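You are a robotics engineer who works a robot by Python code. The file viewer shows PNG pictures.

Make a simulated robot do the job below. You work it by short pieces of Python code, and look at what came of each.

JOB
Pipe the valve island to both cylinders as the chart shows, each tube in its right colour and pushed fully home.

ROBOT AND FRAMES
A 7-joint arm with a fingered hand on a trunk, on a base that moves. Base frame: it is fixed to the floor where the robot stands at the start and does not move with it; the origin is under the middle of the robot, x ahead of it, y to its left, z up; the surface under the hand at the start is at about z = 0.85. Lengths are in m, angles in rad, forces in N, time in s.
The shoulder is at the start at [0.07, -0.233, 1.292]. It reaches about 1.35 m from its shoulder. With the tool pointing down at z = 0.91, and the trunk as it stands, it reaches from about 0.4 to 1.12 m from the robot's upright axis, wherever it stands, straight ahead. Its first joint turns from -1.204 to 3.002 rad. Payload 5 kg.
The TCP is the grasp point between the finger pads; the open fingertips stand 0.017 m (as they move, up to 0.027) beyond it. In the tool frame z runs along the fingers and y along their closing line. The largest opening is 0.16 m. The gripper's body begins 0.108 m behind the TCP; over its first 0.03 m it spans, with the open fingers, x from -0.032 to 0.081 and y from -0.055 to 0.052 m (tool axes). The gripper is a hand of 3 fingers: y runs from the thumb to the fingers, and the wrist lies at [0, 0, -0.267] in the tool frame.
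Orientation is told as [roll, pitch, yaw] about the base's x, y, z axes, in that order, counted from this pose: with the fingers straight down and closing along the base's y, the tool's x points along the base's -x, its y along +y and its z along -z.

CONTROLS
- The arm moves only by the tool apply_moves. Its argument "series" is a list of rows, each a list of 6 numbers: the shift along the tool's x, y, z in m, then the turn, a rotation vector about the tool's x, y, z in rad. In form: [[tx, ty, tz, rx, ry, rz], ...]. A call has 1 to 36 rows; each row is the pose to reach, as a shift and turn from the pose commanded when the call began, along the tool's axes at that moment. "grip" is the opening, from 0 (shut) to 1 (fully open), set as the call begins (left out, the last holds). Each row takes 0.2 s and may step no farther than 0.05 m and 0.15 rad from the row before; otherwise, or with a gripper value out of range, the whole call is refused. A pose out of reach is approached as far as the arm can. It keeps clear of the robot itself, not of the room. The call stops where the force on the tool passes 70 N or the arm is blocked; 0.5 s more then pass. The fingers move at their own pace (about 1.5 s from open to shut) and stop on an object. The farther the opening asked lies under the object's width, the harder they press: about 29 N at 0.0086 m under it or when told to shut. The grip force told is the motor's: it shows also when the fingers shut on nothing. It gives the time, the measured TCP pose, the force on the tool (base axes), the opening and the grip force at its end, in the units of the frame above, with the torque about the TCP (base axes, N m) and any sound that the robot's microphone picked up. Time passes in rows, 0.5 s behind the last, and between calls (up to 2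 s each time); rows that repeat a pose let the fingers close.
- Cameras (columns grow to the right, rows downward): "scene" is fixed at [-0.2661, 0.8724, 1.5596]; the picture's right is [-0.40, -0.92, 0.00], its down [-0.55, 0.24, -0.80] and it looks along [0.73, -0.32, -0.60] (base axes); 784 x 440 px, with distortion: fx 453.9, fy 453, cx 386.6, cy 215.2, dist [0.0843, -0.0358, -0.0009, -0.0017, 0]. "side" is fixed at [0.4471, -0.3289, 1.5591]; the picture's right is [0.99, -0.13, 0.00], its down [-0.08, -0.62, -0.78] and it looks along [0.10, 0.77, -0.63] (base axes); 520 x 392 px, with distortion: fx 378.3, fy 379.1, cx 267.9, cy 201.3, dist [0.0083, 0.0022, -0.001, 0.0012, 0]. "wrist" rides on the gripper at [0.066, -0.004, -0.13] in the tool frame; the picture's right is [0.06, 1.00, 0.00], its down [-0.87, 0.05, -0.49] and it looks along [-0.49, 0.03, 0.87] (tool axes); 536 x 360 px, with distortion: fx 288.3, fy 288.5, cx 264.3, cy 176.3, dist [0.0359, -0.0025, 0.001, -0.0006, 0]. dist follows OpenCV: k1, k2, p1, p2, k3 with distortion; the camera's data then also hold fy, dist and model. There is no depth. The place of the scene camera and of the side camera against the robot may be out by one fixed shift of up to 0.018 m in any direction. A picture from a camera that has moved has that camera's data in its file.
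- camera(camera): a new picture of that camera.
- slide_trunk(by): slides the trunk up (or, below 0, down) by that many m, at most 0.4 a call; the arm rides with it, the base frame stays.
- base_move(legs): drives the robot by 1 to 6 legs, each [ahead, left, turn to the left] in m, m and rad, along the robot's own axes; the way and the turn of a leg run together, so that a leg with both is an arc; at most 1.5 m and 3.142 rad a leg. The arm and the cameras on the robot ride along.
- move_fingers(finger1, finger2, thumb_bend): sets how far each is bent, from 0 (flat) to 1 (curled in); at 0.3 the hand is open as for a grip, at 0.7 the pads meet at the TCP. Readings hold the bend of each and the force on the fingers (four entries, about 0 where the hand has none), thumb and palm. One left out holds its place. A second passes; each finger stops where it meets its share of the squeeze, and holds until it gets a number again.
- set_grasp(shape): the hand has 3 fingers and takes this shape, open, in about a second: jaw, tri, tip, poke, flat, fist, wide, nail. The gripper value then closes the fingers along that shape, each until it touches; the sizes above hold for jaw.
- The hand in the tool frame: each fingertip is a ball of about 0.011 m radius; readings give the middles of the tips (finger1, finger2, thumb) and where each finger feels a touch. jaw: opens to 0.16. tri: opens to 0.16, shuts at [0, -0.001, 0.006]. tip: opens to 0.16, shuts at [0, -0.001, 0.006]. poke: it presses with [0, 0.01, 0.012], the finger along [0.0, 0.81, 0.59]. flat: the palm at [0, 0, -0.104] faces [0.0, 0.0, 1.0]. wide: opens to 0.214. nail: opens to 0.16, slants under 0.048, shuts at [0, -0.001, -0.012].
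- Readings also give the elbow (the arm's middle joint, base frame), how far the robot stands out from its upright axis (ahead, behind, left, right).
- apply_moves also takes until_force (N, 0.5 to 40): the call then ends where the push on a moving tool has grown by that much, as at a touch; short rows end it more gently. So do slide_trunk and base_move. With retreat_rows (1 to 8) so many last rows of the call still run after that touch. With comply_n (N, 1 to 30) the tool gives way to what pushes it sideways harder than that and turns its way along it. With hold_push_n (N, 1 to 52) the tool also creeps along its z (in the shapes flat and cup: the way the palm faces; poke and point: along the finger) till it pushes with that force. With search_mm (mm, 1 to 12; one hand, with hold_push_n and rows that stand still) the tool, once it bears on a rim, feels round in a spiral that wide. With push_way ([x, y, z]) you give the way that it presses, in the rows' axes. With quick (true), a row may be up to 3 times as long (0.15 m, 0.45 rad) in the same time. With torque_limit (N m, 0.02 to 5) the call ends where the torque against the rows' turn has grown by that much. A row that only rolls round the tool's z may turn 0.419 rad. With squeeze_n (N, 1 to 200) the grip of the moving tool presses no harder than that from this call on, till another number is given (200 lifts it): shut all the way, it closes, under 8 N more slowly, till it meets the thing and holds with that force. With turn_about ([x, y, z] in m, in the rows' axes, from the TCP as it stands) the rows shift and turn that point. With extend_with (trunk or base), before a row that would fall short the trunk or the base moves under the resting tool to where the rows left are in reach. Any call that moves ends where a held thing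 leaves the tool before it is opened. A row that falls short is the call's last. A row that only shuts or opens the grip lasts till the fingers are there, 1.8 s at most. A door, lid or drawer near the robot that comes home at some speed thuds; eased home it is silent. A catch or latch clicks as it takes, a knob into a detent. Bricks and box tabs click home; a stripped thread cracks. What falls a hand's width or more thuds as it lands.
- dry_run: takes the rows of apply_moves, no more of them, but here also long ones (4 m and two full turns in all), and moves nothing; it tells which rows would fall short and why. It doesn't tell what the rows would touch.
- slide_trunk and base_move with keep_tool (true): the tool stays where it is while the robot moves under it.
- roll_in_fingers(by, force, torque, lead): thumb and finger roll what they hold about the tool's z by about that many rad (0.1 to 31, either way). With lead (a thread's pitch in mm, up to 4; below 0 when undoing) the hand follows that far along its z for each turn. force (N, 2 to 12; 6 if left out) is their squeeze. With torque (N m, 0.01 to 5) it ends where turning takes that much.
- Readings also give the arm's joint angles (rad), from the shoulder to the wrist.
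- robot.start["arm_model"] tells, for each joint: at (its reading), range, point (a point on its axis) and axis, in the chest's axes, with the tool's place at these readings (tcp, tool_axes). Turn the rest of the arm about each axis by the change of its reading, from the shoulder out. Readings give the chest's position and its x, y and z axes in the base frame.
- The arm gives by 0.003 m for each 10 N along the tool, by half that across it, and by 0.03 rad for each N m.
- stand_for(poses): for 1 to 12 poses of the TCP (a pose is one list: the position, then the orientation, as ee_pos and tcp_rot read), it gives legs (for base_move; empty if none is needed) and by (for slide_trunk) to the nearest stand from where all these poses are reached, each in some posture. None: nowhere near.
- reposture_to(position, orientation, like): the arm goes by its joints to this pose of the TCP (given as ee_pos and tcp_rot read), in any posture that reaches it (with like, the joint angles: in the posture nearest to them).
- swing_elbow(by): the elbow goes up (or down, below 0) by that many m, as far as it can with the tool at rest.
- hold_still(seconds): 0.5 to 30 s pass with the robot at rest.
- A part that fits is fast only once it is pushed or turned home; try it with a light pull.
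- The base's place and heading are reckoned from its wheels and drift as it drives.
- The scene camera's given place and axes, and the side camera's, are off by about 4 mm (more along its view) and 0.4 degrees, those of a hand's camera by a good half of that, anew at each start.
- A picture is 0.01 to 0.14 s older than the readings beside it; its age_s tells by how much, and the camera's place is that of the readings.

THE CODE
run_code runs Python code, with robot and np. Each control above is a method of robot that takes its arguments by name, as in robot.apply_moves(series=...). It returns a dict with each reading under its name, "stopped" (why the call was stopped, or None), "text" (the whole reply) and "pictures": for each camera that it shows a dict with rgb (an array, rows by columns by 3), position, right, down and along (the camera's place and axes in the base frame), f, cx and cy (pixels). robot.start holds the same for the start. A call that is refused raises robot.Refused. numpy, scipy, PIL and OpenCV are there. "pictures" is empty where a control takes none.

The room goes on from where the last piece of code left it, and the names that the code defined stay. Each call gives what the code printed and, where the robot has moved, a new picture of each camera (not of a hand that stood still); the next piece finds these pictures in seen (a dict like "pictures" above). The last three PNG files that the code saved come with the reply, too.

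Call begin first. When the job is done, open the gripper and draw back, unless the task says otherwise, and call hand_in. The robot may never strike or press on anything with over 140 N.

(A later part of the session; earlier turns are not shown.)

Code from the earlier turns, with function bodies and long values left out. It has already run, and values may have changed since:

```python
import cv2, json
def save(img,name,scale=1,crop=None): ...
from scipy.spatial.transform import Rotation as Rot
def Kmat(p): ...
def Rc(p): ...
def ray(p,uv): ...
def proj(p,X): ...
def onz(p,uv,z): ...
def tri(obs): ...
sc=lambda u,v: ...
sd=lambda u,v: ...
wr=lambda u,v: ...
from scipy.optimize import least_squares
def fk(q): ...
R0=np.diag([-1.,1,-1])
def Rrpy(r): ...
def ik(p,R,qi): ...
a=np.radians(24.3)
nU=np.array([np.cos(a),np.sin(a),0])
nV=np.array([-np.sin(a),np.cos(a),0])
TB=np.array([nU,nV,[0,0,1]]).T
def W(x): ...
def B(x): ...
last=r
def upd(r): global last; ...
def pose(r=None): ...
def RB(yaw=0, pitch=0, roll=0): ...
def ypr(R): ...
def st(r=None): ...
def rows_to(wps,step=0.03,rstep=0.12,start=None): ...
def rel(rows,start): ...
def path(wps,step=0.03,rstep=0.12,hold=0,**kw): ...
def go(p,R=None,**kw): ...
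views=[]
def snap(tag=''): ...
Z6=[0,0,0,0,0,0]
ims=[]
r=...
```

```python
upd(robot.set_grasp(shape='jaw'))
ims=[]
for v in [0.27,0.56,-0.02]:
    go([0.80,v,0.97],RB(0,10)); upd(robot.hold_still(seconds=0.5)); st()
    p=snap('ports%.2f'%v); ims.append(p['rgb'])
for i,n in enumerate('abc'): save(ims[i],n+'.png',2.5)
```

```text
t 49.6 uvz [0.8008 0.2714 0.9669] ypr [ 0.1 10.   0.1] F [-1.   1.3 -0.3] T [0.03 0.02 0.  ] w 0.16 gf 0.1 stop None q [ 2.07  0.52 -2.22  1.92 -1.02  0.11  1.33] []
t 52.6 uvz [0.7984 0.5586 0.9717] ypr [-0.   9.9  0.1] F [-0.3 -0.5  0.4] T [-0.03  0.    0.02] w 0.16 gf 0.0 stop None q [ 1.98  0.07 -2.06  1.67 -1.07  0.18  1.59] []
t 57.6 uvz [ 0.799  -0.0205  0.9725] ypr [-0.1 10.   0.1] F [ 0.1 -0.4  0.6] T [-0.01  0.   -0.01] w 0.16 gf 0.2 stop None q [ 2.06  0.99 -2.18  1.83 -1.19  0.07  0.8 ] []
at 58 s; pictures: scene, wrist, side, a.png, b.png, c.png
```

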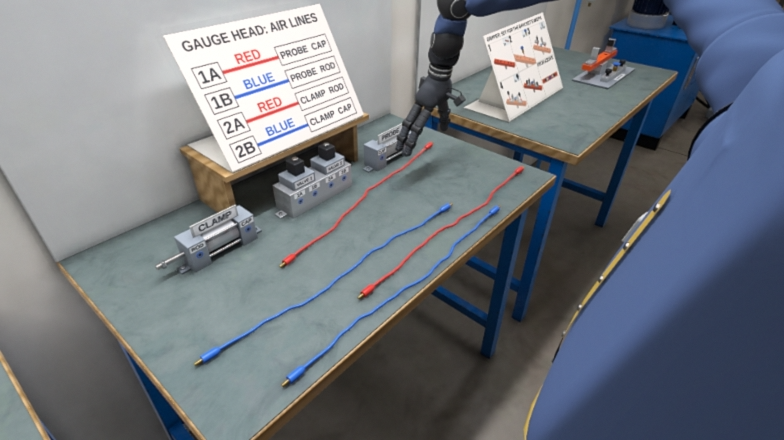

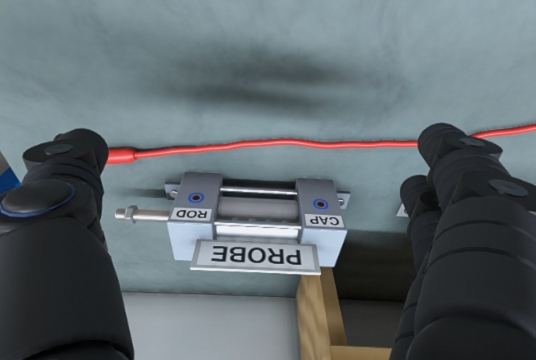

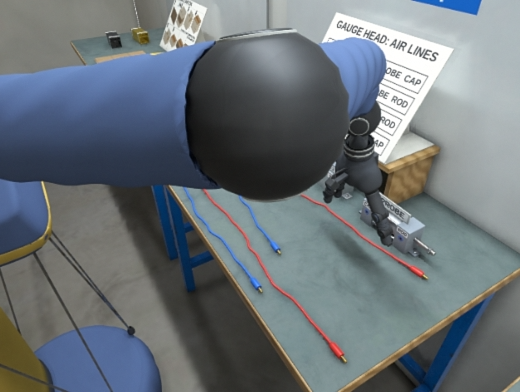

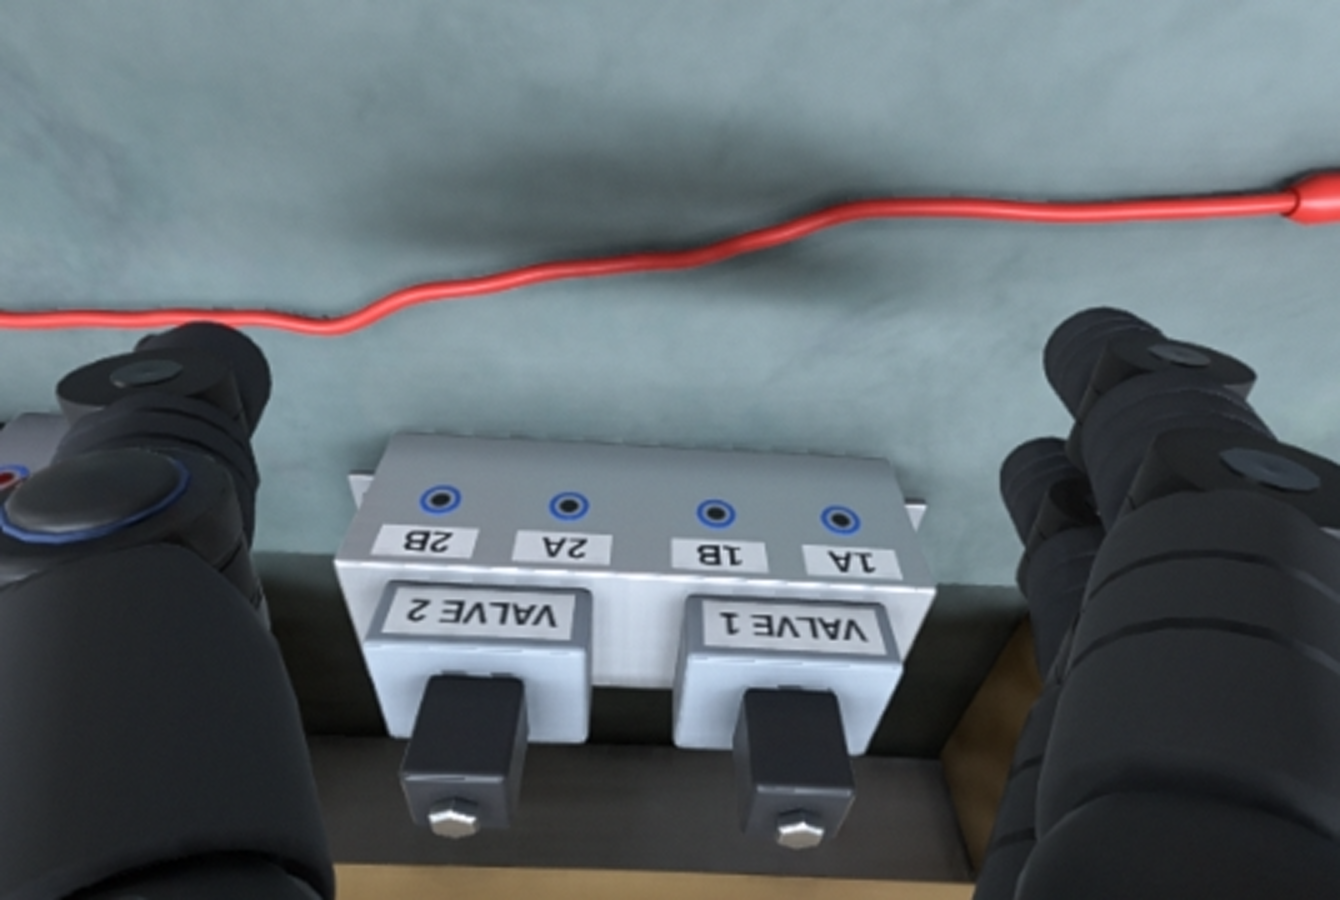

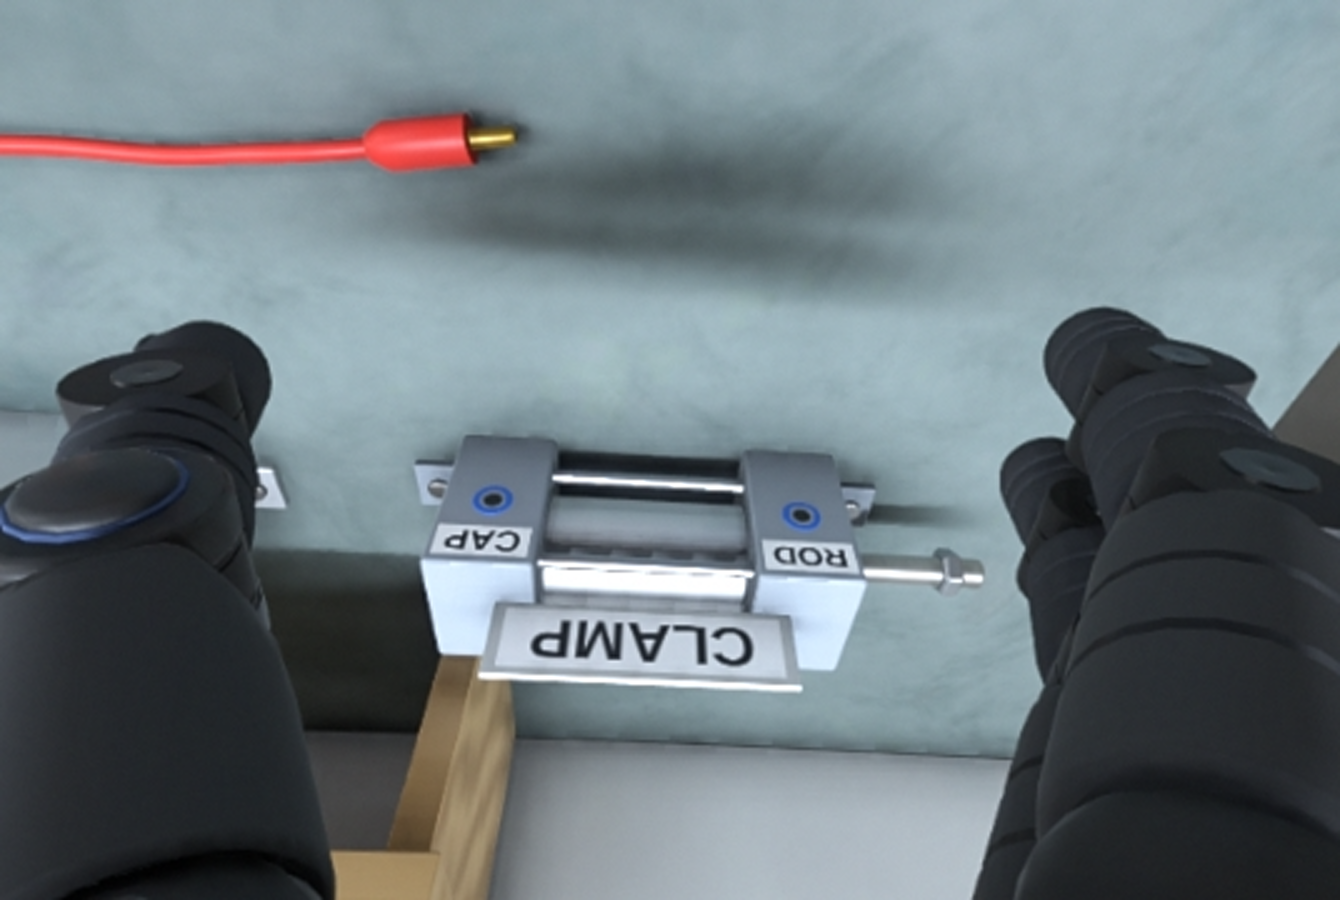

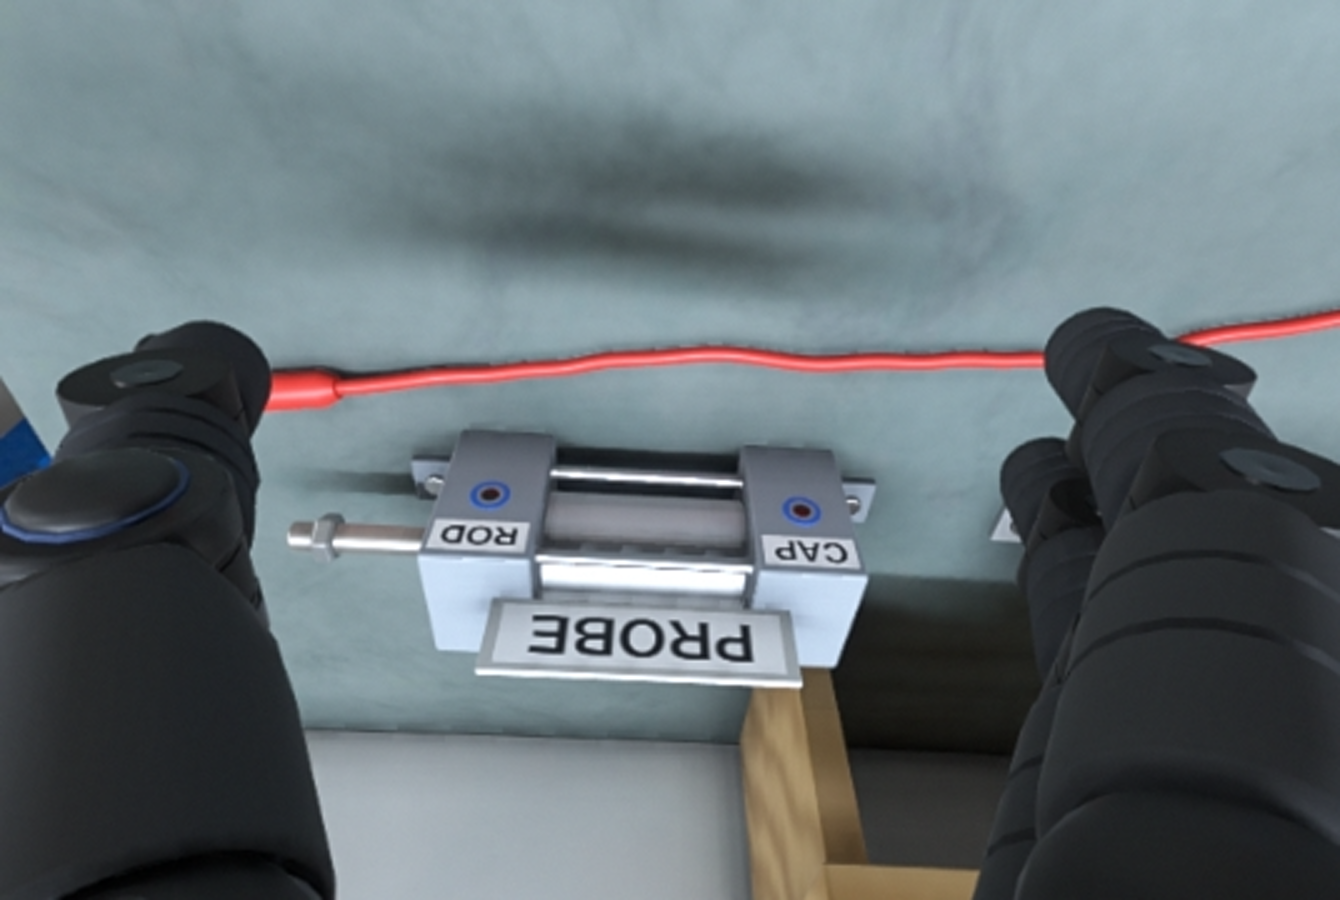

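```python
poses=[([0.80,0.05,0.97],-25,20),([0.80,0.05,0.99],30,15),([0.78,0.15,1.04],0,0),([0.82,0.27,0.95],0,30),([0.80,0.33,0.97],-35,15),([0.80,0.21,0.97],35,15),([0.76,0.40,1.04],0,10),([0.80,0.50,0.97],30,15),([0.80,0.62,0.97],-30,20),([0.82,0.56,0.95],0,30)]
for p,y,pt in poses:
    go(p,RB(y,pt)); upd(robot.hold_still(seconds=0.5)); st(); snap('cal')
save(np.vstack([np.hstack([v['rgb'] for v in views[3+i*3:6+i*3]]) for i in range(3)]),'a.png')
```

```text
t 59.3 uvz [0.8017 0.0523 0.9689] ypr [-24.9  20.    0.2] F [-0.5  0.6 -0.2] T [-0.03 -0.01  0.  ] w 0.16 gf 0.0 stop None q [ 2.02  0.88 -2.14  1.98 -1.23 -0.18  1.48] []
t 62.0 uvz [0.7993 0.0485 0.991 ] ypr [29.8 14.7 -0.2] F [-0.7 -0.5  0.2] T [-0.01  0.    0.  ] w 0.16 gf 0.1 stop None q [ 2.08  0.98 -2.17  1.9  -1.09  0.11  0.38] []
t 63.9 uvz [0.7795 0.1523 1.0393] ypr [0.1 0.1 0.1] F [-0.1  0.2  1.1] T [-0.01 -0.02  0.01] w 0.16 gf 0.0 stop None q [ 2.1   0.71 -2.11  1.84 -1.29  0.32  1.06] []
t 66.0 uvz [0.8206 0.2681 0.9486] ypr [-0.3 29.8  0.3] F [ 0.1  0.3 -0.3] T [ 0.03 -0.   -0.04] w 0.16 gf 0.1 stop None q [ 1.95  0.61 -2.13  2.06 -1.04 -0.4   1.38] []
t 68.2 uvz [0.8003 0.3296 0.9704] ypr [-35.1  15.3  -0.2] F [ 0.1  0.  -0.3] T [ 0.01 -0.    0.02] w 0.16 gf 0.0 stop None q [ 1.98  0.38 -2.08  1.87 -1.26  0.02  2.05] []
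t 71.2 uvz [0.7994 0.2109 0.9709] ypr [35.1 15.3  0.2] F [ 0.1 -0.   0.7] T [ 0.01 -0.04 -0.01] w 0.16 gf 0.1 stop None q [ 2.04  0.75 -2.18  1.96 -0.96  0.07  0.56] []
t 73.6 uvz [0.7587 0.3997 1.0377] ypr [ 0.1 10.  -0.3] F [ 0.2 -0.7  0.3] T [-0.    0.04  0.  ] w 0.16 gf 0.1 stop None q [ 2.06  0.38 -1.99  1.94 -1.2   0.16  1.52] []
t 75.5 uvz [0.8013 0.5005 0.9708] ypr [30.  14.9  0.2] F [-0.3 -0.6  0.8] T [-0.01  0.   -0.01] w 0.16 gf 0.1 stop None q [ 1.96  0.27 -2.04  1.82 -0.99  0.05  1.02] []
t 78.3 uvz [0.7969 0.6197 0.9699] ypr [-30.   20.2   0.1] F [-0.3  0.9 -0.6] T [-0.02 -0.04  0.  ] w 0.16 gf 0.0 stop None q [ 1.97 -0.14 -2.05  1.56 -1.25  0.11  2.17] []
t 80.3 uvz [0.8218 0.5601 0.9493] ypr [-0.  30.1  0.1] F [0.3 0.3 0.5] T [-0.01 -0.03 -0.01] w 0.16 gf 0.1 stop None q [ 2.01  0.01 -2.17  1.81 -1.   -0.22  1.76] []
at 80 s; pictures: scene, wrist, side, a.png
```

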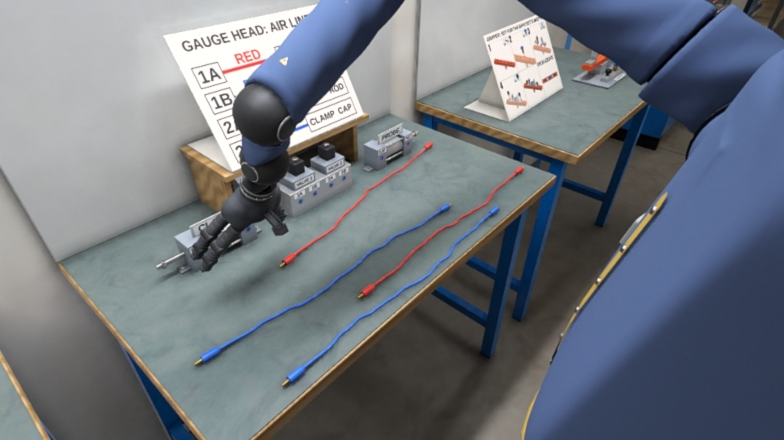

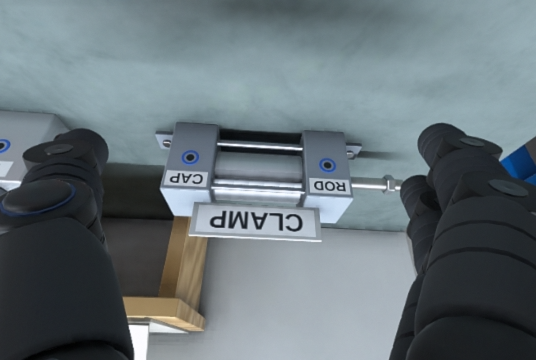

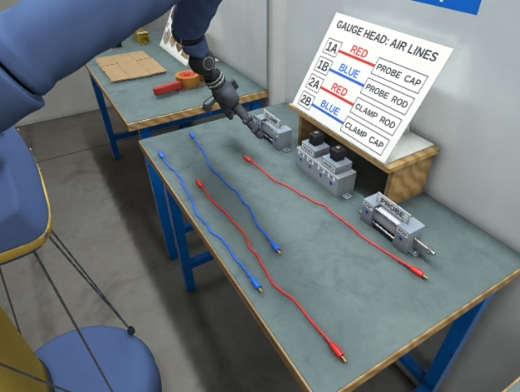

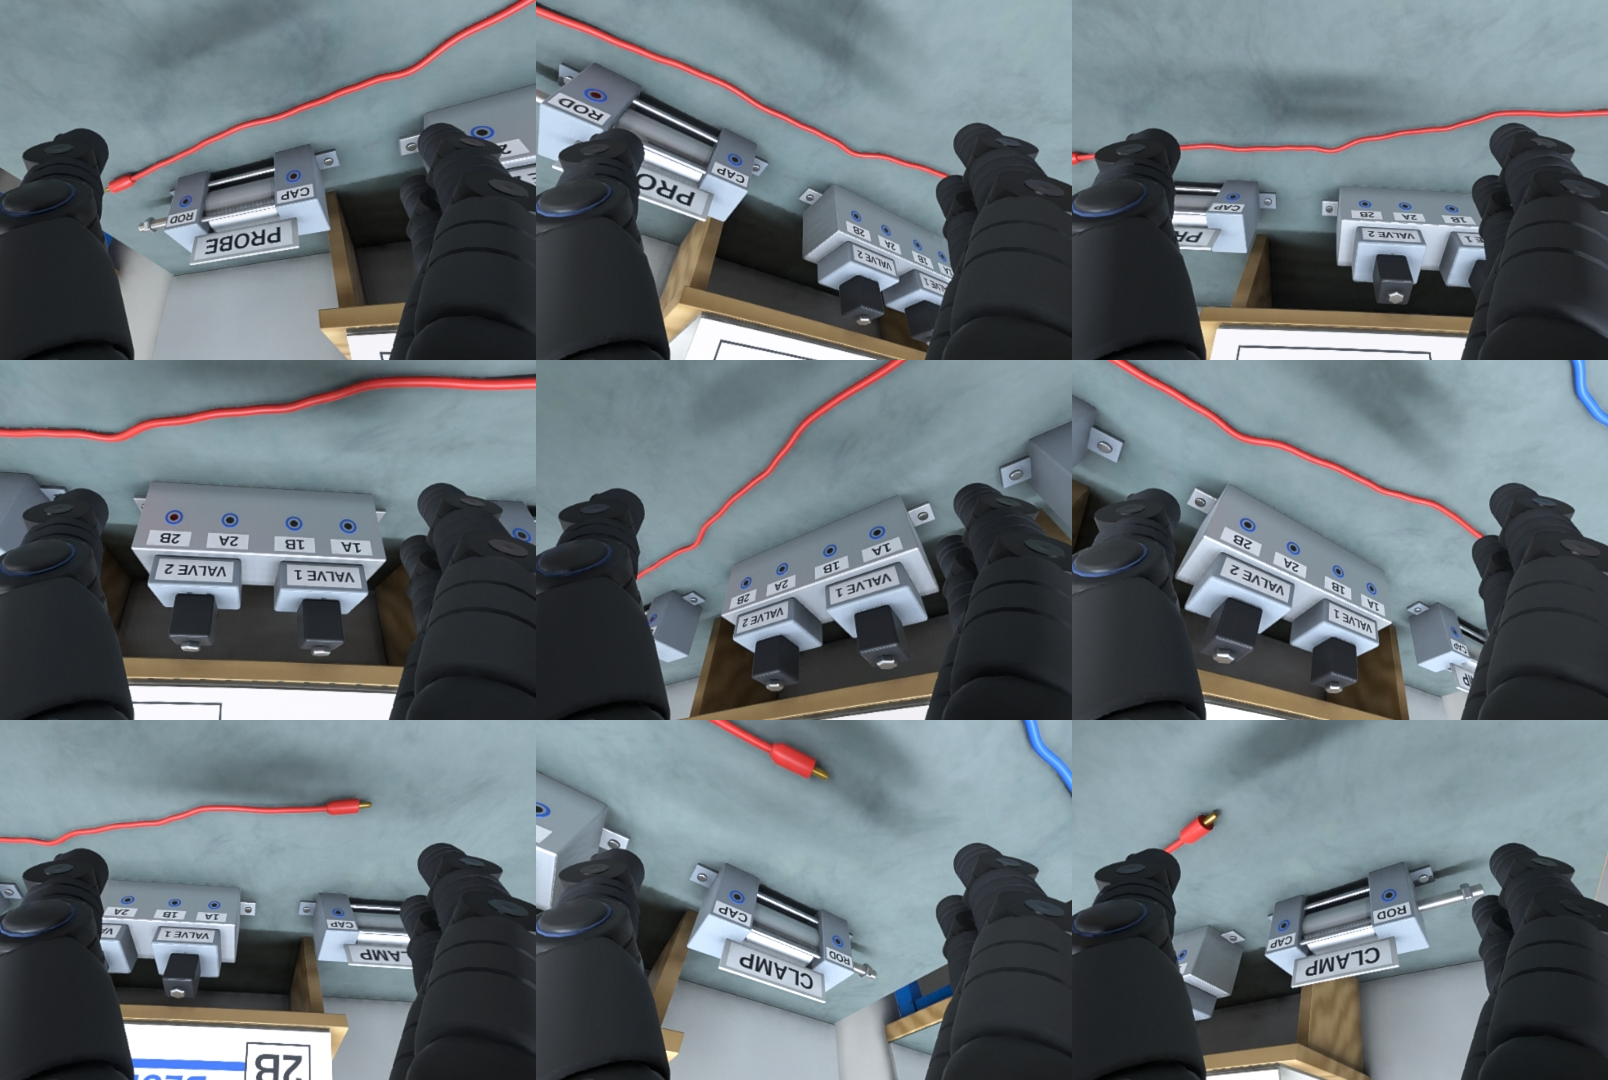

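```python
PORT={'1A':[.911,.348,.894],'1B':[.911,.300,.894],'2A':[.911,.244,.894],'2B':[.911,.196,.894],'PC':[.911,.042,.894],'PR':[.911,-.078,.894],'CC':[.911,.502,.894],'CR':[.911,.622,.894]}
def find_ring(p,uv,win=16):
    im=p['rgb'].astype(float);H,Wd=im.shape[:2]
    u,v=int(round(uv[0])),int(round(uv[1]))
    if u<win or v<win or u>=Wd-win or v>=H-win: return None
    w=im[v-win:v+win+1,u-win:u+win+1]
    bl=w[...,2]-w[...,0]
    m=(bl>40).astype(np.uint8)
    if m.sum()<12: return None
    ys,xs=np.nonzero(m); c=np.array([xs.mean(),ys.mean()])
    if xs.min()==0 or ys.min()==0 or xs.max()==2*win or ys.max()==2*win: return None
    wt=np.clip(bl-np.median(bl)-8,0,None)*cv2.dilate(m,np.ones((3,3),np.uint8))
    Y,X=np.mgrid[:2*win+1,:2*win+1]
    c1=np.array([(wt*X).sum(),(wt*Y).sum()])/wt.sum()
    g=w.mean(2); rr=np.sqrt(((xs-c[0])**2+(ys-c[1])**2).mean())
    inn=((X-c1[0])**2+(Y-c1[1])**2<(0.75*rr)**2)
    dk=np.clip(np.percentile(g[inn],70)-g,0,None)*inn
    c2=np.array([(dk*X).sum(),(dk*Y).sum()])/max(dk.sum(),1e-6)
    if np.linalg.norm(c1-c2)>1.2: return None
    return (c1+c2)/2+[u-win,v-win]
obs=[]
for i,p in enumerate(views):
    for k,X in PORT.items():
        c=(W(X)-p['position'])@Rc(p)
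        if c[2]<0.05 or abs(c[0]/c[2])>1: continue
        uv=proj(p,W(X))[0]; f=find_ring(p,uv)
        if f is not None: obs.append((i,k,f)); 
print(len(obs))
keys=list(PORT)
def corr(p,x):
    q=dict(p); R=Rc(p); q['position']=p['position']+R@x[:3]; R2=R@Rot.from_rotvec(x[3:6]).as_matrix()
    q['right'],q['down'],q['along']=R2.T; return q
def res(x):
    out=[]
    for i,k,f in obs:
        j=keys.index(k); out+=list(proj(corr(views[i],x[:6]),W(x[6+3*j:9+3*j]))[0]-f)
    return np.r_[out,x[:3]/0.003*.4,x[3:6]/0.005*.4]
x0=np.r_[np.zeros(6),np.ravel([PORT[k] for k in keys])]
sol=least_squares(res,x0,loss='soft_l1',x_scale=0.001); CX=sol.x[:6]
print(CX, np.sqrt(np.mean(sol.fun[:-6]**2)))
cov=np.linalg.inv(sol.jac.T@sol.jac)*.25; print(np.sqrt(np.diag(cov))[:9])
for j,k in enumerate(keys): print(k,sol.x[6+3*j:9+3*j])
for n,(i,k,f) in enumerate(obs): print(i,k,np.round(sol.fun[2*n:2*n+2],1),end='; ')
for p in views[:5]:
    t,R=p['tcp']; print(R.T@(p['position']-t), Rot.from_matrix(R.T@Rc(p)).as_rotvec())
```

```text
38
[ 0.0036 -0.0013 -0.0033 -0.0079 -0.0034  0.0023] 0.4788119530026797
[0.0007 0.0013 0.0009 0.0025 0.0017 0.0013 0.0004 0.0005 0.0011]
1A [0.9079 0.3474 0.8925]
1B [0.9075 0.2993 0.8926]
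2A [0.9072 0.2434 0.8925]
2B [0.9068 0.1955 0.8924]
PC [0.9065 0.0412 0.8917]
PR [ 0.9568 -0.1245  0.8481]
CC [0.9088 0.5007 0.8915]
CR [0.912  0.6212 0.8899]
0 1A [ 0.8 -1. ]; 0 1B [ 0.7 -1. ]; 0 2A [ 0.8 -1.1]; 0 2B [ 0.9 -1.3]; 1 CC [ 0.7 -0.3]; 1 CR [0.2 0.3]; 2 PC [-0.3 -0.1]; 3 PC [ 0.4 -0.1]; 3 PR [-0.  0.]; 4 1A [-0.2 -0.2]; 4 1B [-0.3 -0.2]; 4 2A [-0.3 -0.2]; 4 2B [-0.4 -0. ]; 5 1B [0.7 0.6]; 5 2A [0.3 0.4]; 5 2B [0.2 0.3]; 6 1A [-0.5  0. ]; 6 1B [-0.8 -0.2]; 6 2A [-0.7 -0.2]; 6 2B [-0.5 -0.2]; 7 1A [0.2 1. ]; 7 1B [-0.   0.9]; 7 2A [-0.1  0.8]; 7 2B [-0.2  0.5]; 7 PC [-0.1  0.2]; 8 1A [ 0.1 -0. ]; 8 1B [-0.   0.2]; 8 2A [0.  0.4]; 8 2B [0.  0.5]; 9 1A [ 0.3 -0.3]; 9 1B [ 0.1 -0.3]; 9 2A [ 0.1 -0.2]; 10 CC [-0.8  0.5]; 11 1A [-0.1  0.3]; 11 CC [-0.9 -0.1]; 11 CR [-0.1  0.1]; 12 CC [ 0.3 -0.1]; 12 CR [-0.  -0.3]; [ 0.0638 -0.0058 -0.131 ] [-0.4122 -0.3873  1.4747]
[ 0.0648 -0.0058 -0.1302] [-0.414  -0.3885  1.4718]
[ 0.065  -0.0049 -0.1295] [-0.4111 -0.3855  1.4722]
[ 0.0657 -0.0052 -0.1305] [-0.4116 -0.3885  1.4713]
[ 0.0658 -0.0036 -0.1304] [-0.4091 -0.389   1.4742]
at 80 s; pictures: none, as the robot has not moved
```

```python
def find_ring(p,uv,win=14):
    im=p['rgb'].astype(float);H,Wd=im.shape[:2]
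    u,v=int(round(uv[0])),int(round(uv[1]))
    if u<win or v<win or u>=Wd-win or v>=H-win: return None
    w=im[v-win:v+win+1,u-win:u+win+1]
    bl=w[...,2]-w[...,0]; bl=bl-np.median(bl)
    m=(bl>max(15,0.45*bl.max())).astype(np.uint8)
    if m.sum()<12: return None
    ys,xs=np.nonzero(m)
    if xs.min()==0 or ys.min()==0 or xs.max()==2*win or ys.max()==2*win or len(xs)<8: return None
    (cx,cy),(A,Bb),ang=cv2.fitEllipse(np.c_[xs,ys].astype(np.float32))
    g=w[...,1]+w[...,2]; Y,X=np.mgrid[:2*win+1,:2*win+1]
    inn=((X-cx)**2+(Y-cy)**2<(0.4*max(A,Bb))**2)
    if inn.sum()<6: return None
    dk=np.clip(0.5*(np.median(g)+g[inn].min())-g,0,None)*inn
    if dk.sum()<=0: return None
    c2=np.array([(dk*X).sum(),(dk*Y).sum()])/dk.sum()
    if np.linalg.norm([cx,cy]-c2)>1.0: return None
    return (np.array([cx,cy])+c2)/2+[u-win,v-win]
for j,k in enumerate(keys):
    if k!='PR': PORT[k]=sol.x[6+3*j:9+3*j]
PORT['PR']=np.array([0.9055,-0.079,0.892])
def fit_all():
    global obs,CX,PORT
    obs=[]
    for i,p in enumerate(views):
        if not p['tag'].startswith(('cal','ports')): continue
        q=corr(p,CX)
        for k,X in PORT.items():
            c=(W(X)-p['position'])@Rc(p)
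            if c[2]<0.05 or abs(c[0]/c[2])>1: continue
            uv=proj(q,W(X))[0]; f=find_ring(p,uv)
            if f is not None and np.linalg.norm(f-uv)<4: obs.append((i,k,f))
    ids=sorted({o[0] for o in obs})
    def res(x):
        out=[]
        for i,k,f in obs:
            j=keys.index(k); n=30+6*ids.index(i)
            out+=list((proj(corr(views[i],x[:6]+x[n:n+6]),W(x[6+3*j:9+3*j]))[0]-f)/0.2)
        nz=x[30:].reshape(-1,6)/[.0005,.0005,.0005,.002,.002,.002]
        return np.r_[out,x[:3]/0.003,x[3:6]/0.005,nz.ravel()]
    x0=np.r_[CX,np.ravel([PORT[k] for k in keys]),np.zeros(6*len(ids))]
    so=least_squares(res,x0,x_scale=0.001,max_nfev=15); CX=so.x[:6]
    print(len(obs),CX,np.sqrt(np.mean(so.fun[:2*len(obs)]**2))*.2, np.sqrt(np.diag(np.linalg.inv(so.jac.T@so.jac)))[:9])
    for j,k in enumerate(keys): PORT[k]=so.x[6+3*j:9+3*j]; print(k,PORT[k],sum(o[1]==k for o in obs))
fit_all()
go([0.79,0.50,0.99],RB(0,0)); go([0.785,0.485,0.92],RB(90,0)); upd(robot.hold_still(seconds=0.5)); st(); pA=snap('plug')
save(pA['rgb'],'a.png',5,(180,60,360,260))
```

```text
45 [ 0.0016 -0.0006 -0.0024 -0.0006  0.0001  0.0015] 0.03898474413966763 [0.001  0.0012 0.0011 0.002  0.0022 0.0013 0.0006 0.0007 0.0014]
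1A [0.9074 0.3462 0.8902] 7
1B [0.9072 0.2983 0.8901] 7
2A [0.9067 0.2424 0.8903] 7
2B [0.9064 0.1944 0.8904] 6
PC [0.9057 0.0405 0.8901] 5
PR [ 0.9042 -0.0796  0.8911] 3
CC [0.9086 0.4999 0.8899] 6
CR [0.9095 0.6201 0.8896] 4
t 85.5 uvz [0.7829 0.4838 0.92  ] ypr [90.1 -0.1  0.3] F [-0.   0.1  0.3] T [-0.03 -0.01  0.01] w 0.16 gf 0.0 stop None q [ 2.    0.12 -2.23  1.69 -0.93  0.36 -0.04] []
at 86 s; pictures: scene, wrist, side, a.png
```

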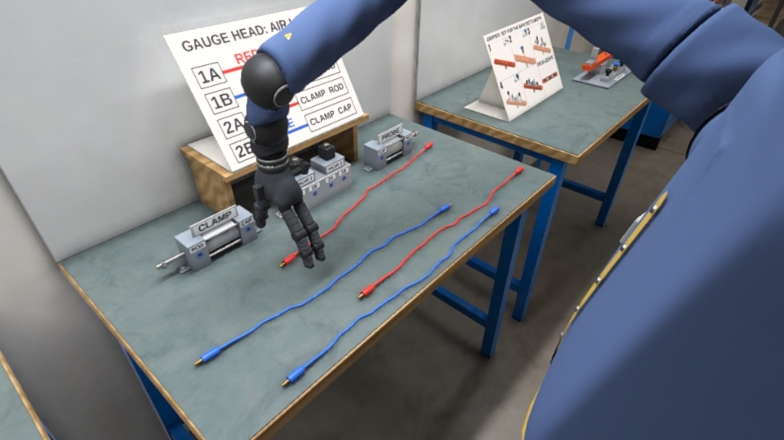

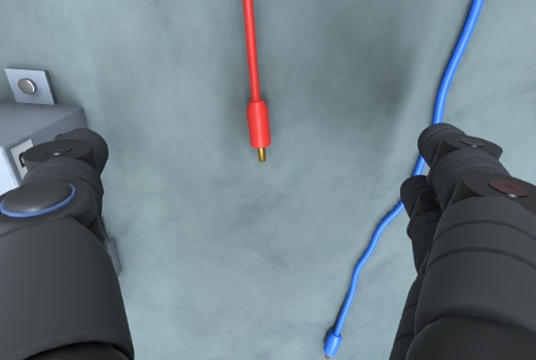

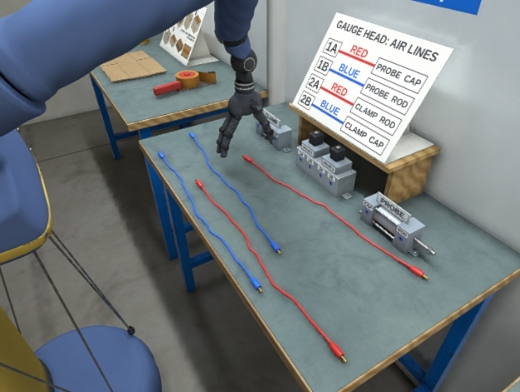

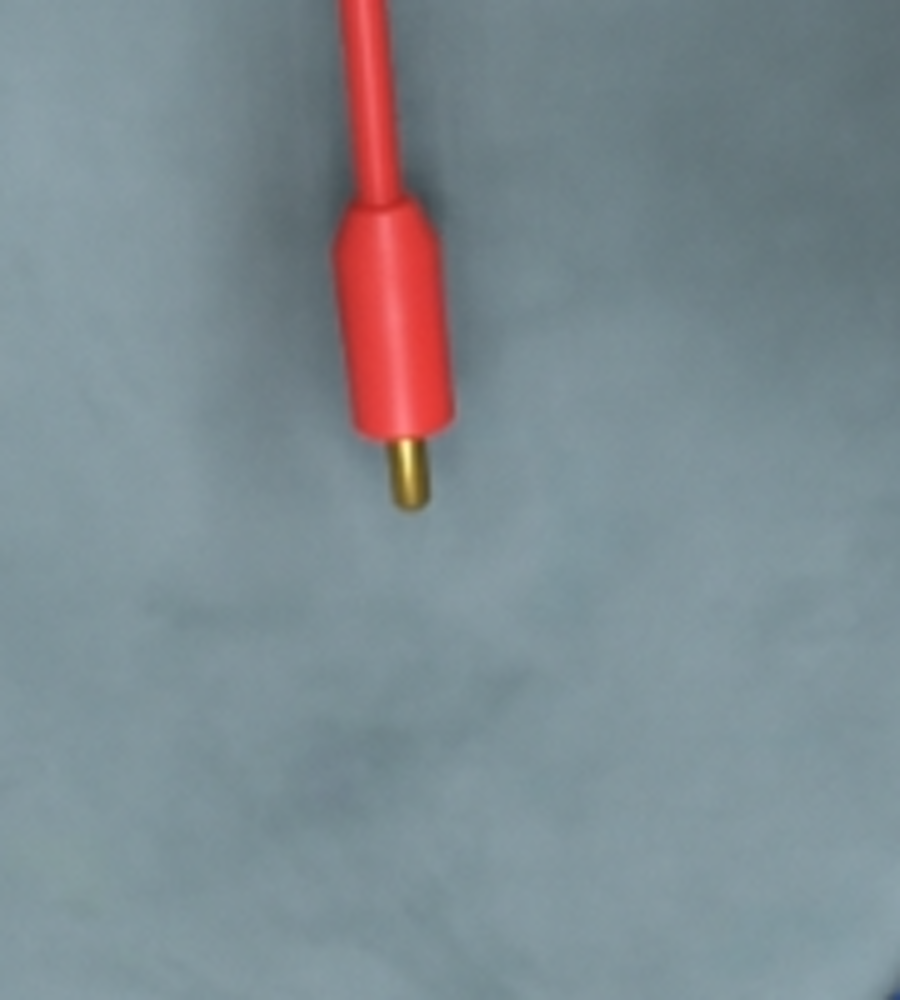

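```python
def cam(p): return corr(p,CX)
q=cam(pA); f=lambda u,v:((u+.5)/5-.5+180,(v+.5)/5-.5+60)
for n,uv in dict(tip=(411,510),fl=(353,425),fr=(455,415),bl=(333,255),br=(440,243),tl=(352,207),tr=(417,200),sl=(388,470),sr=(430,468),ul=(346,100),ur=(393,100)).items(): print(n,B(onz(q,f(*uv),0.8575)))
q1=cam(views[1]); g=lambda u,v:((u+.5)/2.5-.5,(v+.5)/2.5-.5)
for n,uv in dict(tip=(515,136),f1=(469,113),f2=(474,165),b1=(382,120),b2=(386,171),t=(364,147)).items(): print(n,B(onz(q1,g(*uv),0.8575)))
X,rr=tri([(q,f(411,508)),(q1,g(515,136))]); print(B(X),rr)
save(views[1]['rgb'],'a.png',10,(130,25,220,90))
go([0.745,0.50,0.90],RB(90,0),grip=0.12); upd(robot.hold_still(seconds=1)); st()
go([0.745,0.50,0.875],RB(90,0)); st()
go([0.745,0.50,0.855],RB(90,0),step=0.002,until_force=2); st(); print(last['text'])
upd(robot.hold_still(seconds=1)); st()
go([0.745,0.50,0.90],RB(90,0)); st()
```

```text
tip [0.7814 0.5136 0.8575]
fl [0.7907 0.5003 0.8575]
fr [0.7759 0.4979 0.8575]
bl [0.7943 0.4754 0.8575]
br [0.7798 0.4728 0.8575]
tl [0.792  0.4686 0.8575]
tr [0.7833 0.4672 0.8575]
sl [0.7852 0.5072 0.8575]
sr [0.779  0.5065 0.8575]
ul [0.7933 0.4549 0.8575]
ur [0.7872 0.4545 0.8575]
tip [0.7827 0.5113 0.8575]
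f1 [0.777  0.4979 0.8575]
f2 [0.7924 0.4977 0.8575]
b1 [0.7809 0.4713 0.8575]
b2 [0.7963 0.4696 0.8575]
t [0.7894 0.4642 0.8575]
[0.7817 0.5118 0.8606] [array([-0.2,  0.1]), array([-0.1, -0.2])]
t 87.6 uvz [0.7464 0.4991 0.9004] ypr [90.  -0.  -0.4] F [-0.3  0.   0. ] T [ 0.01  0.   -0.01] w 0.04 gf 0.1 stop None q [ 1.98  0.12 -2.21  1.76 -0.93  0.28  0.04] []
t 88.6 uvz [0.7439 0.5006 0.8737] ypr [90.  -0.1  0.1] F [ 1.1  0.4 -0.9] T [ 0.02  0.02 -0.03] w 0.0195 gf 0.1 stop None q [ 1.94  0.11 -2.22  1.74 -0.92  0.26  0.03] []
STOP stopped in row 5: the force on the tool changed by as much as was asked; the commanded pose now lies on the row's line, as far along as the tool got
t 90.1 uvz [0.7446 0.501  0.8682] ypr [90.   0.1 -0.2] F [0.1 0.8 0.6] T [ 0.    0.   -0.01] w 0.0191 gf 0.1 stop stopped in row 5: the force on the tool changed by as much as was asked; the commanded pose now lies on the row's line, as far along as the tool got q [ 1.93  0.11 -2.22  1.74 -0.92  0.25  0.03] []
t: 90.1
ee_pos: [0.4725, 0.763, 0.8682]
tcp_rot: [-0.003, -0.001, 1.995]
wrist_force: [-0.2, 0.8, 0.6]
torque: [0.0, 0.0, -0.01]
gripper_width: 0.0191
grasp_force: 0.1
shape: jaw
bend: [0.65, 0.65, 0.66]
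finger forces: [0.1, 0.1, 0.1, 0.0, 1.4, 0.1]
fingertips: [[0.015, 0.0207, 0.0066], [-0.0145, 0.02, 0.0058], [-0.0002, -0.0224, 0.0048]]
touch: [-, -, [0.0001, -0.0257, 0.0191]]
joint angles: [1.934, 0.106, -2.22, 1.745, -0.918, 0.25, 0.031]
elbow: [0.5021, 0.4039, 1.4723]
joints allow a turn about the tool's z of: [3.142, -3.142]
trunk travel left (down, up): [-0.683, 0.257]
robot x, y, heading: [-0.1563, 0.3948, 0.422]
stands out: [0.8, 0.28, 0.28, 0.349]
chest position: [-0.1502, 0.3983, 1.292]
chest axes: [[0.9121, 0.4099, -0.005], [-0.4099, 0.9121, 0.0017], [0.0052, 0.0005, 1.0]]
stopped in row 5: the force on the tool changed by as much as was asked; the commanded pose now lies on the row's line, as far along as the tool got
t 91.1 uvz [0.7445 0.5011 0.8679] ypr [90.   0.1 -0.1] F [-0.6 -0.5  0.9] T [0.   0.   0.02] w 0.021 gf 0.1 stop None q [ 1.93  0.11 -2.22  1.74 -0.92  0.25  0.03] []
t 91.8 uvz [0.7451 0.499  0.9035] ypr [90.   0.1 -0.2] F [0.5 0.8 0. ] T [-0.   -0.03  0.  ] w 0.021 gf 0.1 stop None q [ 1.97  0.12 -2.2   1.76 -0.94  0.28  0.03] []
at 92 s; pictures: scene, wrist, side, a.png
```

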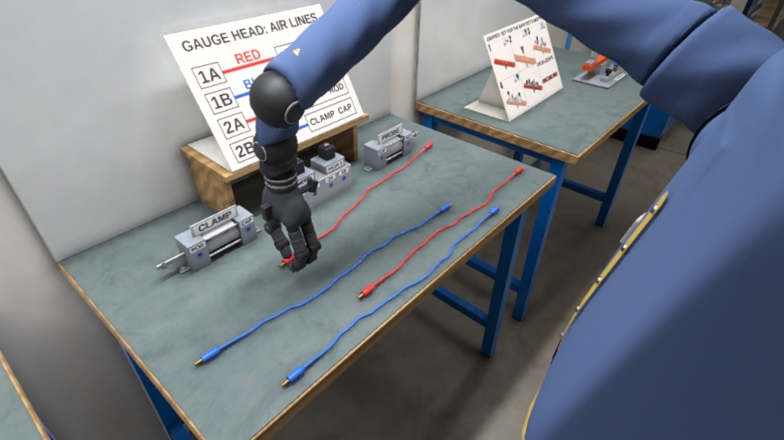

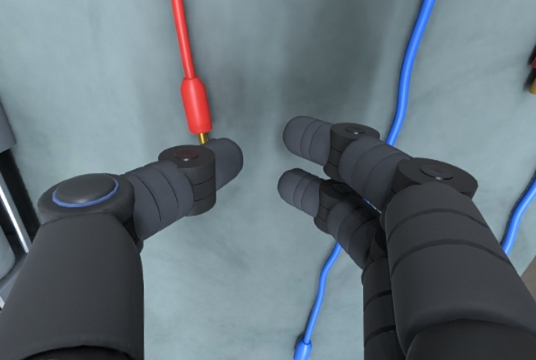

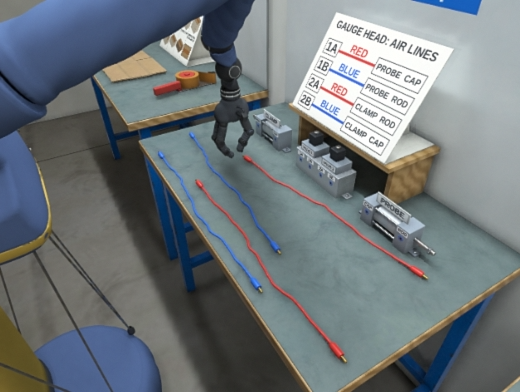

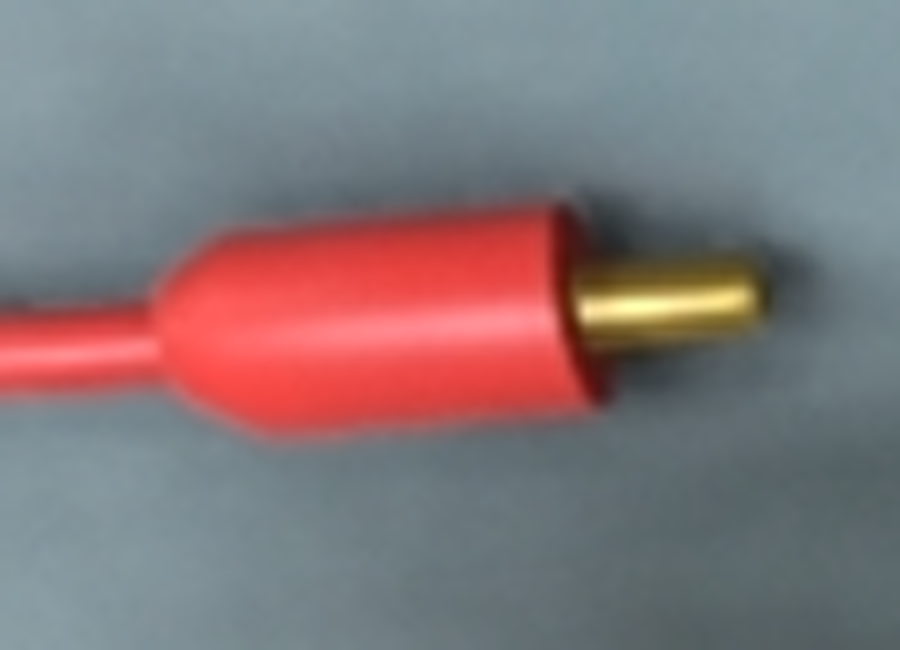

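```python
PG=dict(r=0.0075,L=0.0265,Lt=0.033,rt=0.0045,rs=0.003,Ls=0.014)
TH=np.linspace(0,2*np.pi,36,endpoint=False)
def circ(c,d,r):
    e1=np.cross(d,[0,0,1.]); e1/=np.linalg.norm(e1); e2=np.cross(d,e1)
    return c+r*(np.outer(np.cos(TH),e1)+np.outer(np.sin(TH),e2))
def dirv(y,p): return np.array([np.cos(y)*np.cos(p),np.sin(y)*np.cos(p),np.sin(p)])
def hulls(q,c,d,G=None):
    G=G or PG
    sl=np.vstack([circ(c,d,G['r']),circ(c-d*G['L'],d,G['r']),circ(c-d*G['Lt'],d,G['rt'])])
    sm=np.vstack([circ(c,d,G['rs']),circ(c+d*(G['Ls']-0.001),d,G['rs']),circ(c+d*G['Ls'],d,G['rs']-0.001)])
    out=[]
    for X in (sl,sm):
        uv=proj(q,X@TB.T); idx=cv2.convexHull(uv.astype(np.float32),returnPoints=False)[:,0]; out.append(uv[idx])
    return out
def sdist(poly,pts):
    A=poly;Bq=np.roll(poly,-1,0);e=Bq-A
    t=np.clip(((pts[:,None]-A)*e).sum(2)/np.maximum((e*e).sum(1),1e-12),0,1)
    dd=np.linalg.norm(pts[:,None]-(A+t[...,None]*e),axis=2).min(1)
    cr=e[:,0]*(pts[:,None,1]-A[:,1])-e[:,1]*(pts[:,None,0]-A[:,0])
    ins=(cr>=-1e-9).all(1)|(cr<=1e-9).all(1)
    return np.where(ins,-dd,dd)
def softmask(im,col):
    im=im.astype(np.float32);R,G,Bl=im[...,0],im[...,1],im[...,2]
    if col=='r': return (R-np.maximum(G,Bl)*1.0-10)/130
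    if col=='b': return (Bl-R-25)/120*((Bl-G)>25)
    return (np.minimum(R,G)-Bl+12)/60*((R-G)<70)
def edgepts(q,col,poly,mar=7,S=4,thr=0.42):
    x0,y0=np.maximum(np.floor(poly.min(0)-mar-3).astype(int),0);x1,y1=np.ceil(poly.max(0)+mar+3).astype(int)
    im=cv2.resize(q['rgb'][y0:y1,x0:x1],None,fx=S,fy=S,interpolation=cv2.INTER_CUBIC)
    m=(softmask(im,col)>thr).astype(np.uint8)
    cs,_=cv2.findContours(m,cv2.RETR_EXTERNAL,cv2.CHAIN_APPROX_NONE)
    cs=[c for c in cs if len(c)>20]
    if not cs: return np.zeros((0,2))
    c=np.vstack(cs)[::3,0]
    ok=(c[:,0]>1)&(c[:,1]>1)&(c[:,0]<m.shape[1]-2)&(c[:,1]<m.shape[0]-2)
    return (c[ok]+.5)/S-.5+[x0,y0]
def overlay(q,c,d,name,S=6,half=55,extra=(),pts=None,ret=False):
    H=hulls(q,c,d); m=proj(q,W(c-d*0.006))[0]
    x0=int(np.clip(m[0]-half,0,536-2*half));y0=int(np.clip(m[1]-half,0,360-2*half))
    im=cv2.resize(q['rgb'][y0:y0+2*half,x0:x0+2*half],None,fx=S,fy=S,interpolation=cv2.INTER_CUBIC)
    t=lambda p:np.round(((np.array(p)-[x0,y0]+.5)*S-.5)*16).astype(np.int32)
    for h in H: cv2.polylines(im,[t(h)],True,(0,255,0),1,cv2.LINE_AA,4)
    for X in extra: cv2.drawMarker(im,tuple(map(int,t(proj(q,W(X))[0])//16)),(255,255,0),cv2.MARKER_CROSS,14,1)
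    if pts is not None:
        for p in pts: cv2.circle(im,tuple(map(int,t(p)//16)),1,(255,255,255),-1)
    if ret: return im
    save(im,name)
def find_plug(q,col,guess,rad=0.04):
    # brass stem nearest to the guess, then the sleeve behind it
    y=(softmask(q['rgb'],'y')>0.5).astype(np.uint8); n,lab,stt,cen=cv2.connectedComponentsWithStats(y)
    cand=[(np.linalg.norm(B(onz(q,cen[i],0.8575))[:2]-guess[:2]),i) for i in range(1,n) if stt[i,4]>5]
    dmin,i=min(cand); assert dmin<rad,dmin
    sc_=B(onz(q,cen[i],0.8575))
    m=softmask(q['rgb'],col)>0.5; ys,xs=np.nonzero(m)
    k=np.hypot(xs-cen[i][0],ys-cen[i][1])<70; uv=np.c_[xs[k],ys[k]].astype(float)
    nn=cv2.undistortPoints(uv[:,None],Kmat(q),np.array(q['dist']))[:,0]; D=np.c_[nn,np.ones(len(nn))]@Rc(q).T
    X=(q['position']+D*((0.8575-q['position'][2])/D[:,2])[:,None])@TB
    X=X[np.linalg.norm(X-sc_,axis=1)<0.036]; d=sc_-X.mean(0); d[2]=0; d/=np.linalg.norm(d)
    return sc_-d*0.008,np.arctan2(d[1],d[0])
def fit_plug(q,col,c,yaw,pitch=0.,sig=(.02,.02,1e-4,.5,1e-3),free=False):
    x0=np.r_[c,yaw,pitch]; x=x0.copy()
    for it in range(2):
        H=hulls(q,x[:3],dirv(*x[3:5])); e1=edgepts(q,col,H[0]); e2=edgepts(q,'y',H[1],thr=0.3)
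        e1=e1[np.abs(sdist(H[0],e1))<(5 if it==0 else 2)]
        if len(e2): e2=e2[(np.abs(sdist(H[1],e2))<(5 if it==0 else 2))&(sdist(H[0],e2)>1.5)]
        def f(x):
            H=hulls(q,x[:3],dirv(*x[3:5]))
            return np.r_[sdist(H[0],e1)/.5,sdist(H[1],e2)/.5 if len(e2) else []]
        so=least_squares(lambda x:np.r_[np.sign(f(x))*np.sqrt(np.log1p(f(x)**2))*.5,(x-x0)/sig],x,x_scale=[.001,.001,.001,.03,.03],max_nfev=25); x=so.x
    return x,np.vstack([e1,e2])
ims=[]
for p in (pA,views[1]):
    q=cam(p); c,y=find_plug(q,'r',np.array([.783,.505])); x,e=fit_plug(q,'r',c,y); print(c,y,x); ims.append(overlay(q,x[:3],dirv(*x[3:]),'',pts=e,ret=True,S=8,half=42))
save(np.hstack(ims),'a.png')
```

```text
[0.7833 0.4998 0.8575] 1.7213275760684856 [ 0.7835  0.4992  0.8575  1.7287 -0.    ]
[0.7849 0.4958 0.8575] 1.713890469754791 [0.785  0.4954 0.8575 1.7401 0.    ]
at 92 s; pictures: a.png
```

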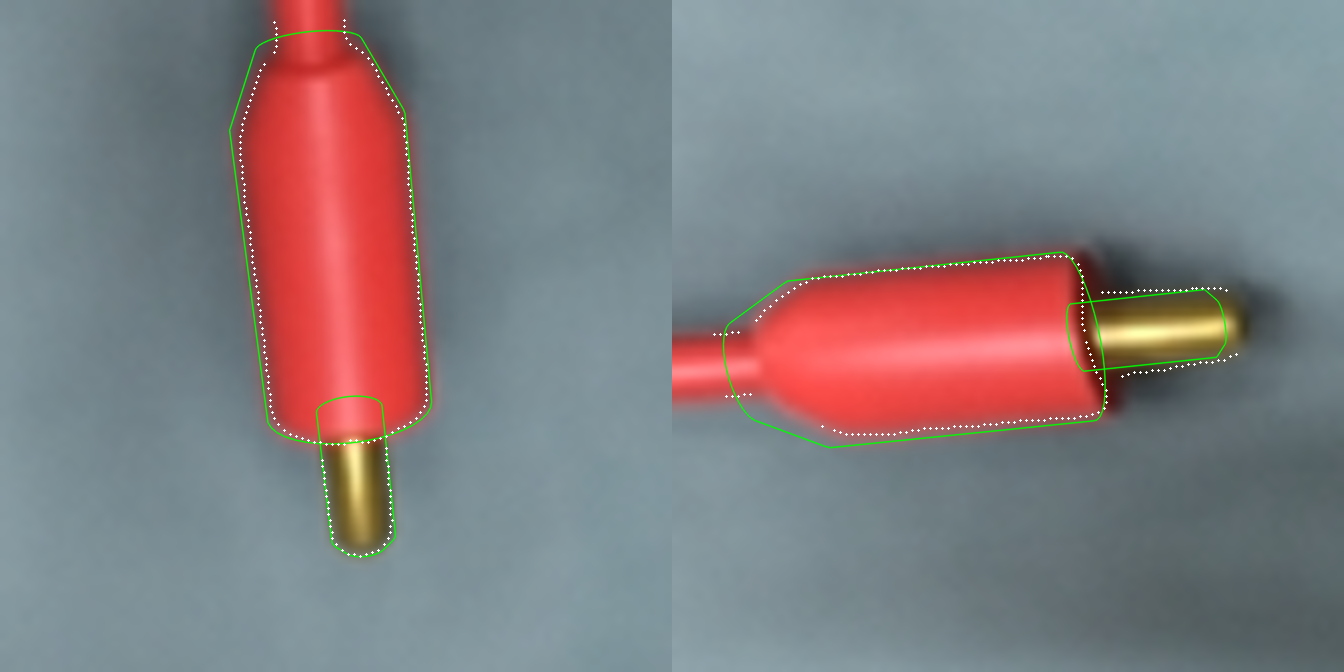

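```python
PG.update(L=0.0258,Lt=0.0315)
def grasp_pose(c,yaw,delta=10,sf=0.013,z=0.8685):
    dl=np.radians(delta); h=(0.037-0.015*np.sin(dl))/np.cos(dl)/2-0.0005
    s_f=0.015*np.cos(dl)-h*np.sin(dl); l0=0.015*np.sin(dl)+h*np.cos(dl)-0.0185
    f=np.array([np.cos(yaw),np.sin(yaw),0]); l=np.array([-f[1],f[0],0])
    p=np.array(c)-f*(s_f+sf)-l*l0; p[2]=z
    return p,RB(np.degrees(yaw)+delta)
def settle(t=0.5): return upd(robot.hold_still(seconds=t))
c=np.array([0.7837,0.4988,0.8575]); y=1.73
p,R=grasp_pose(c,y); print(p)
go(p+[0,0,0.03],R,grip=0.22); settle(); st()
q=cam(snap()); c,y=find_plug(q,'r',c); x,e=fit_plug(q,'r',c,y); print(x); overlay(q,x[:3],dirv(*x[3:]),'a.png',pts=e)
p,R=grasp_pose(x[:3],x[3]); print(p)
go(p+[0,0,0.006],R,step=0.01); settle(); st()
go(p+[0,0,-0.004],R,step=0.002,until_force=2); st(); print(last['finger forces'],last.get('touch'))
q=cam(snap()); overlay(q,x[:3],dirv(*x[3:]),'b.png',half=80,S=5)
```

```text
[0.7884 0.4744 0.8685]
t 93.3 uvz [0.7894 0.4762 0.8947] ypr [108.7  -0.    0.6] F [-0.1 -0.  -0.6] T [0.04 0.   0.  ] w 0.0365 gf 0.0 stop None q [ 1.96  0.13 -2.24  1.66 -0.94  0.33 -0.39] []
[ 0.7833  0.4989  0.8575  1.7114 -0.    ]
[0.7876 0.4744 0.8685]
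t 94.7 uvz [0.7885 0.4739 0.8751] ypr [108.3  -0.1   0. ] F [-0.4 -0.4  0.3] T [0.02 0.   0.03] w 0.0365 gf 0.0 stop None q [ 1.93  0.13 -2.24  1.67 -0.92  0.3  -0.38] []
STOP stopped in row 6: the force on the tool changed by as much as was asked; the commanded pose now lies on the row's line, as far along as the tool got
t 96.4 uvz [0.7867 0.4744 0.8677] ypr [108.3  -0.1   0.1] F [-0.4 -0.4  1.7] T [0.03 0.03 0.  ] w 0.0367 gf 0.2 stop stopped in row 6: the force on the tool changed by as much as was asked; the commanded pose now lies on the row's line, as far along as the tool got q [ 1.92  0.13 -2.24  1.67 -0.92  0.29 -0.38] []
[0.4, 0.6, 0.0, 0.0, 0.0, 0.0] [[0.0138, 0.0259, 0.0175], [-0.0172, 0.026, 0.0179], None]
at 96 s; pictures: scene, wrist, side, a.png, b.png
```

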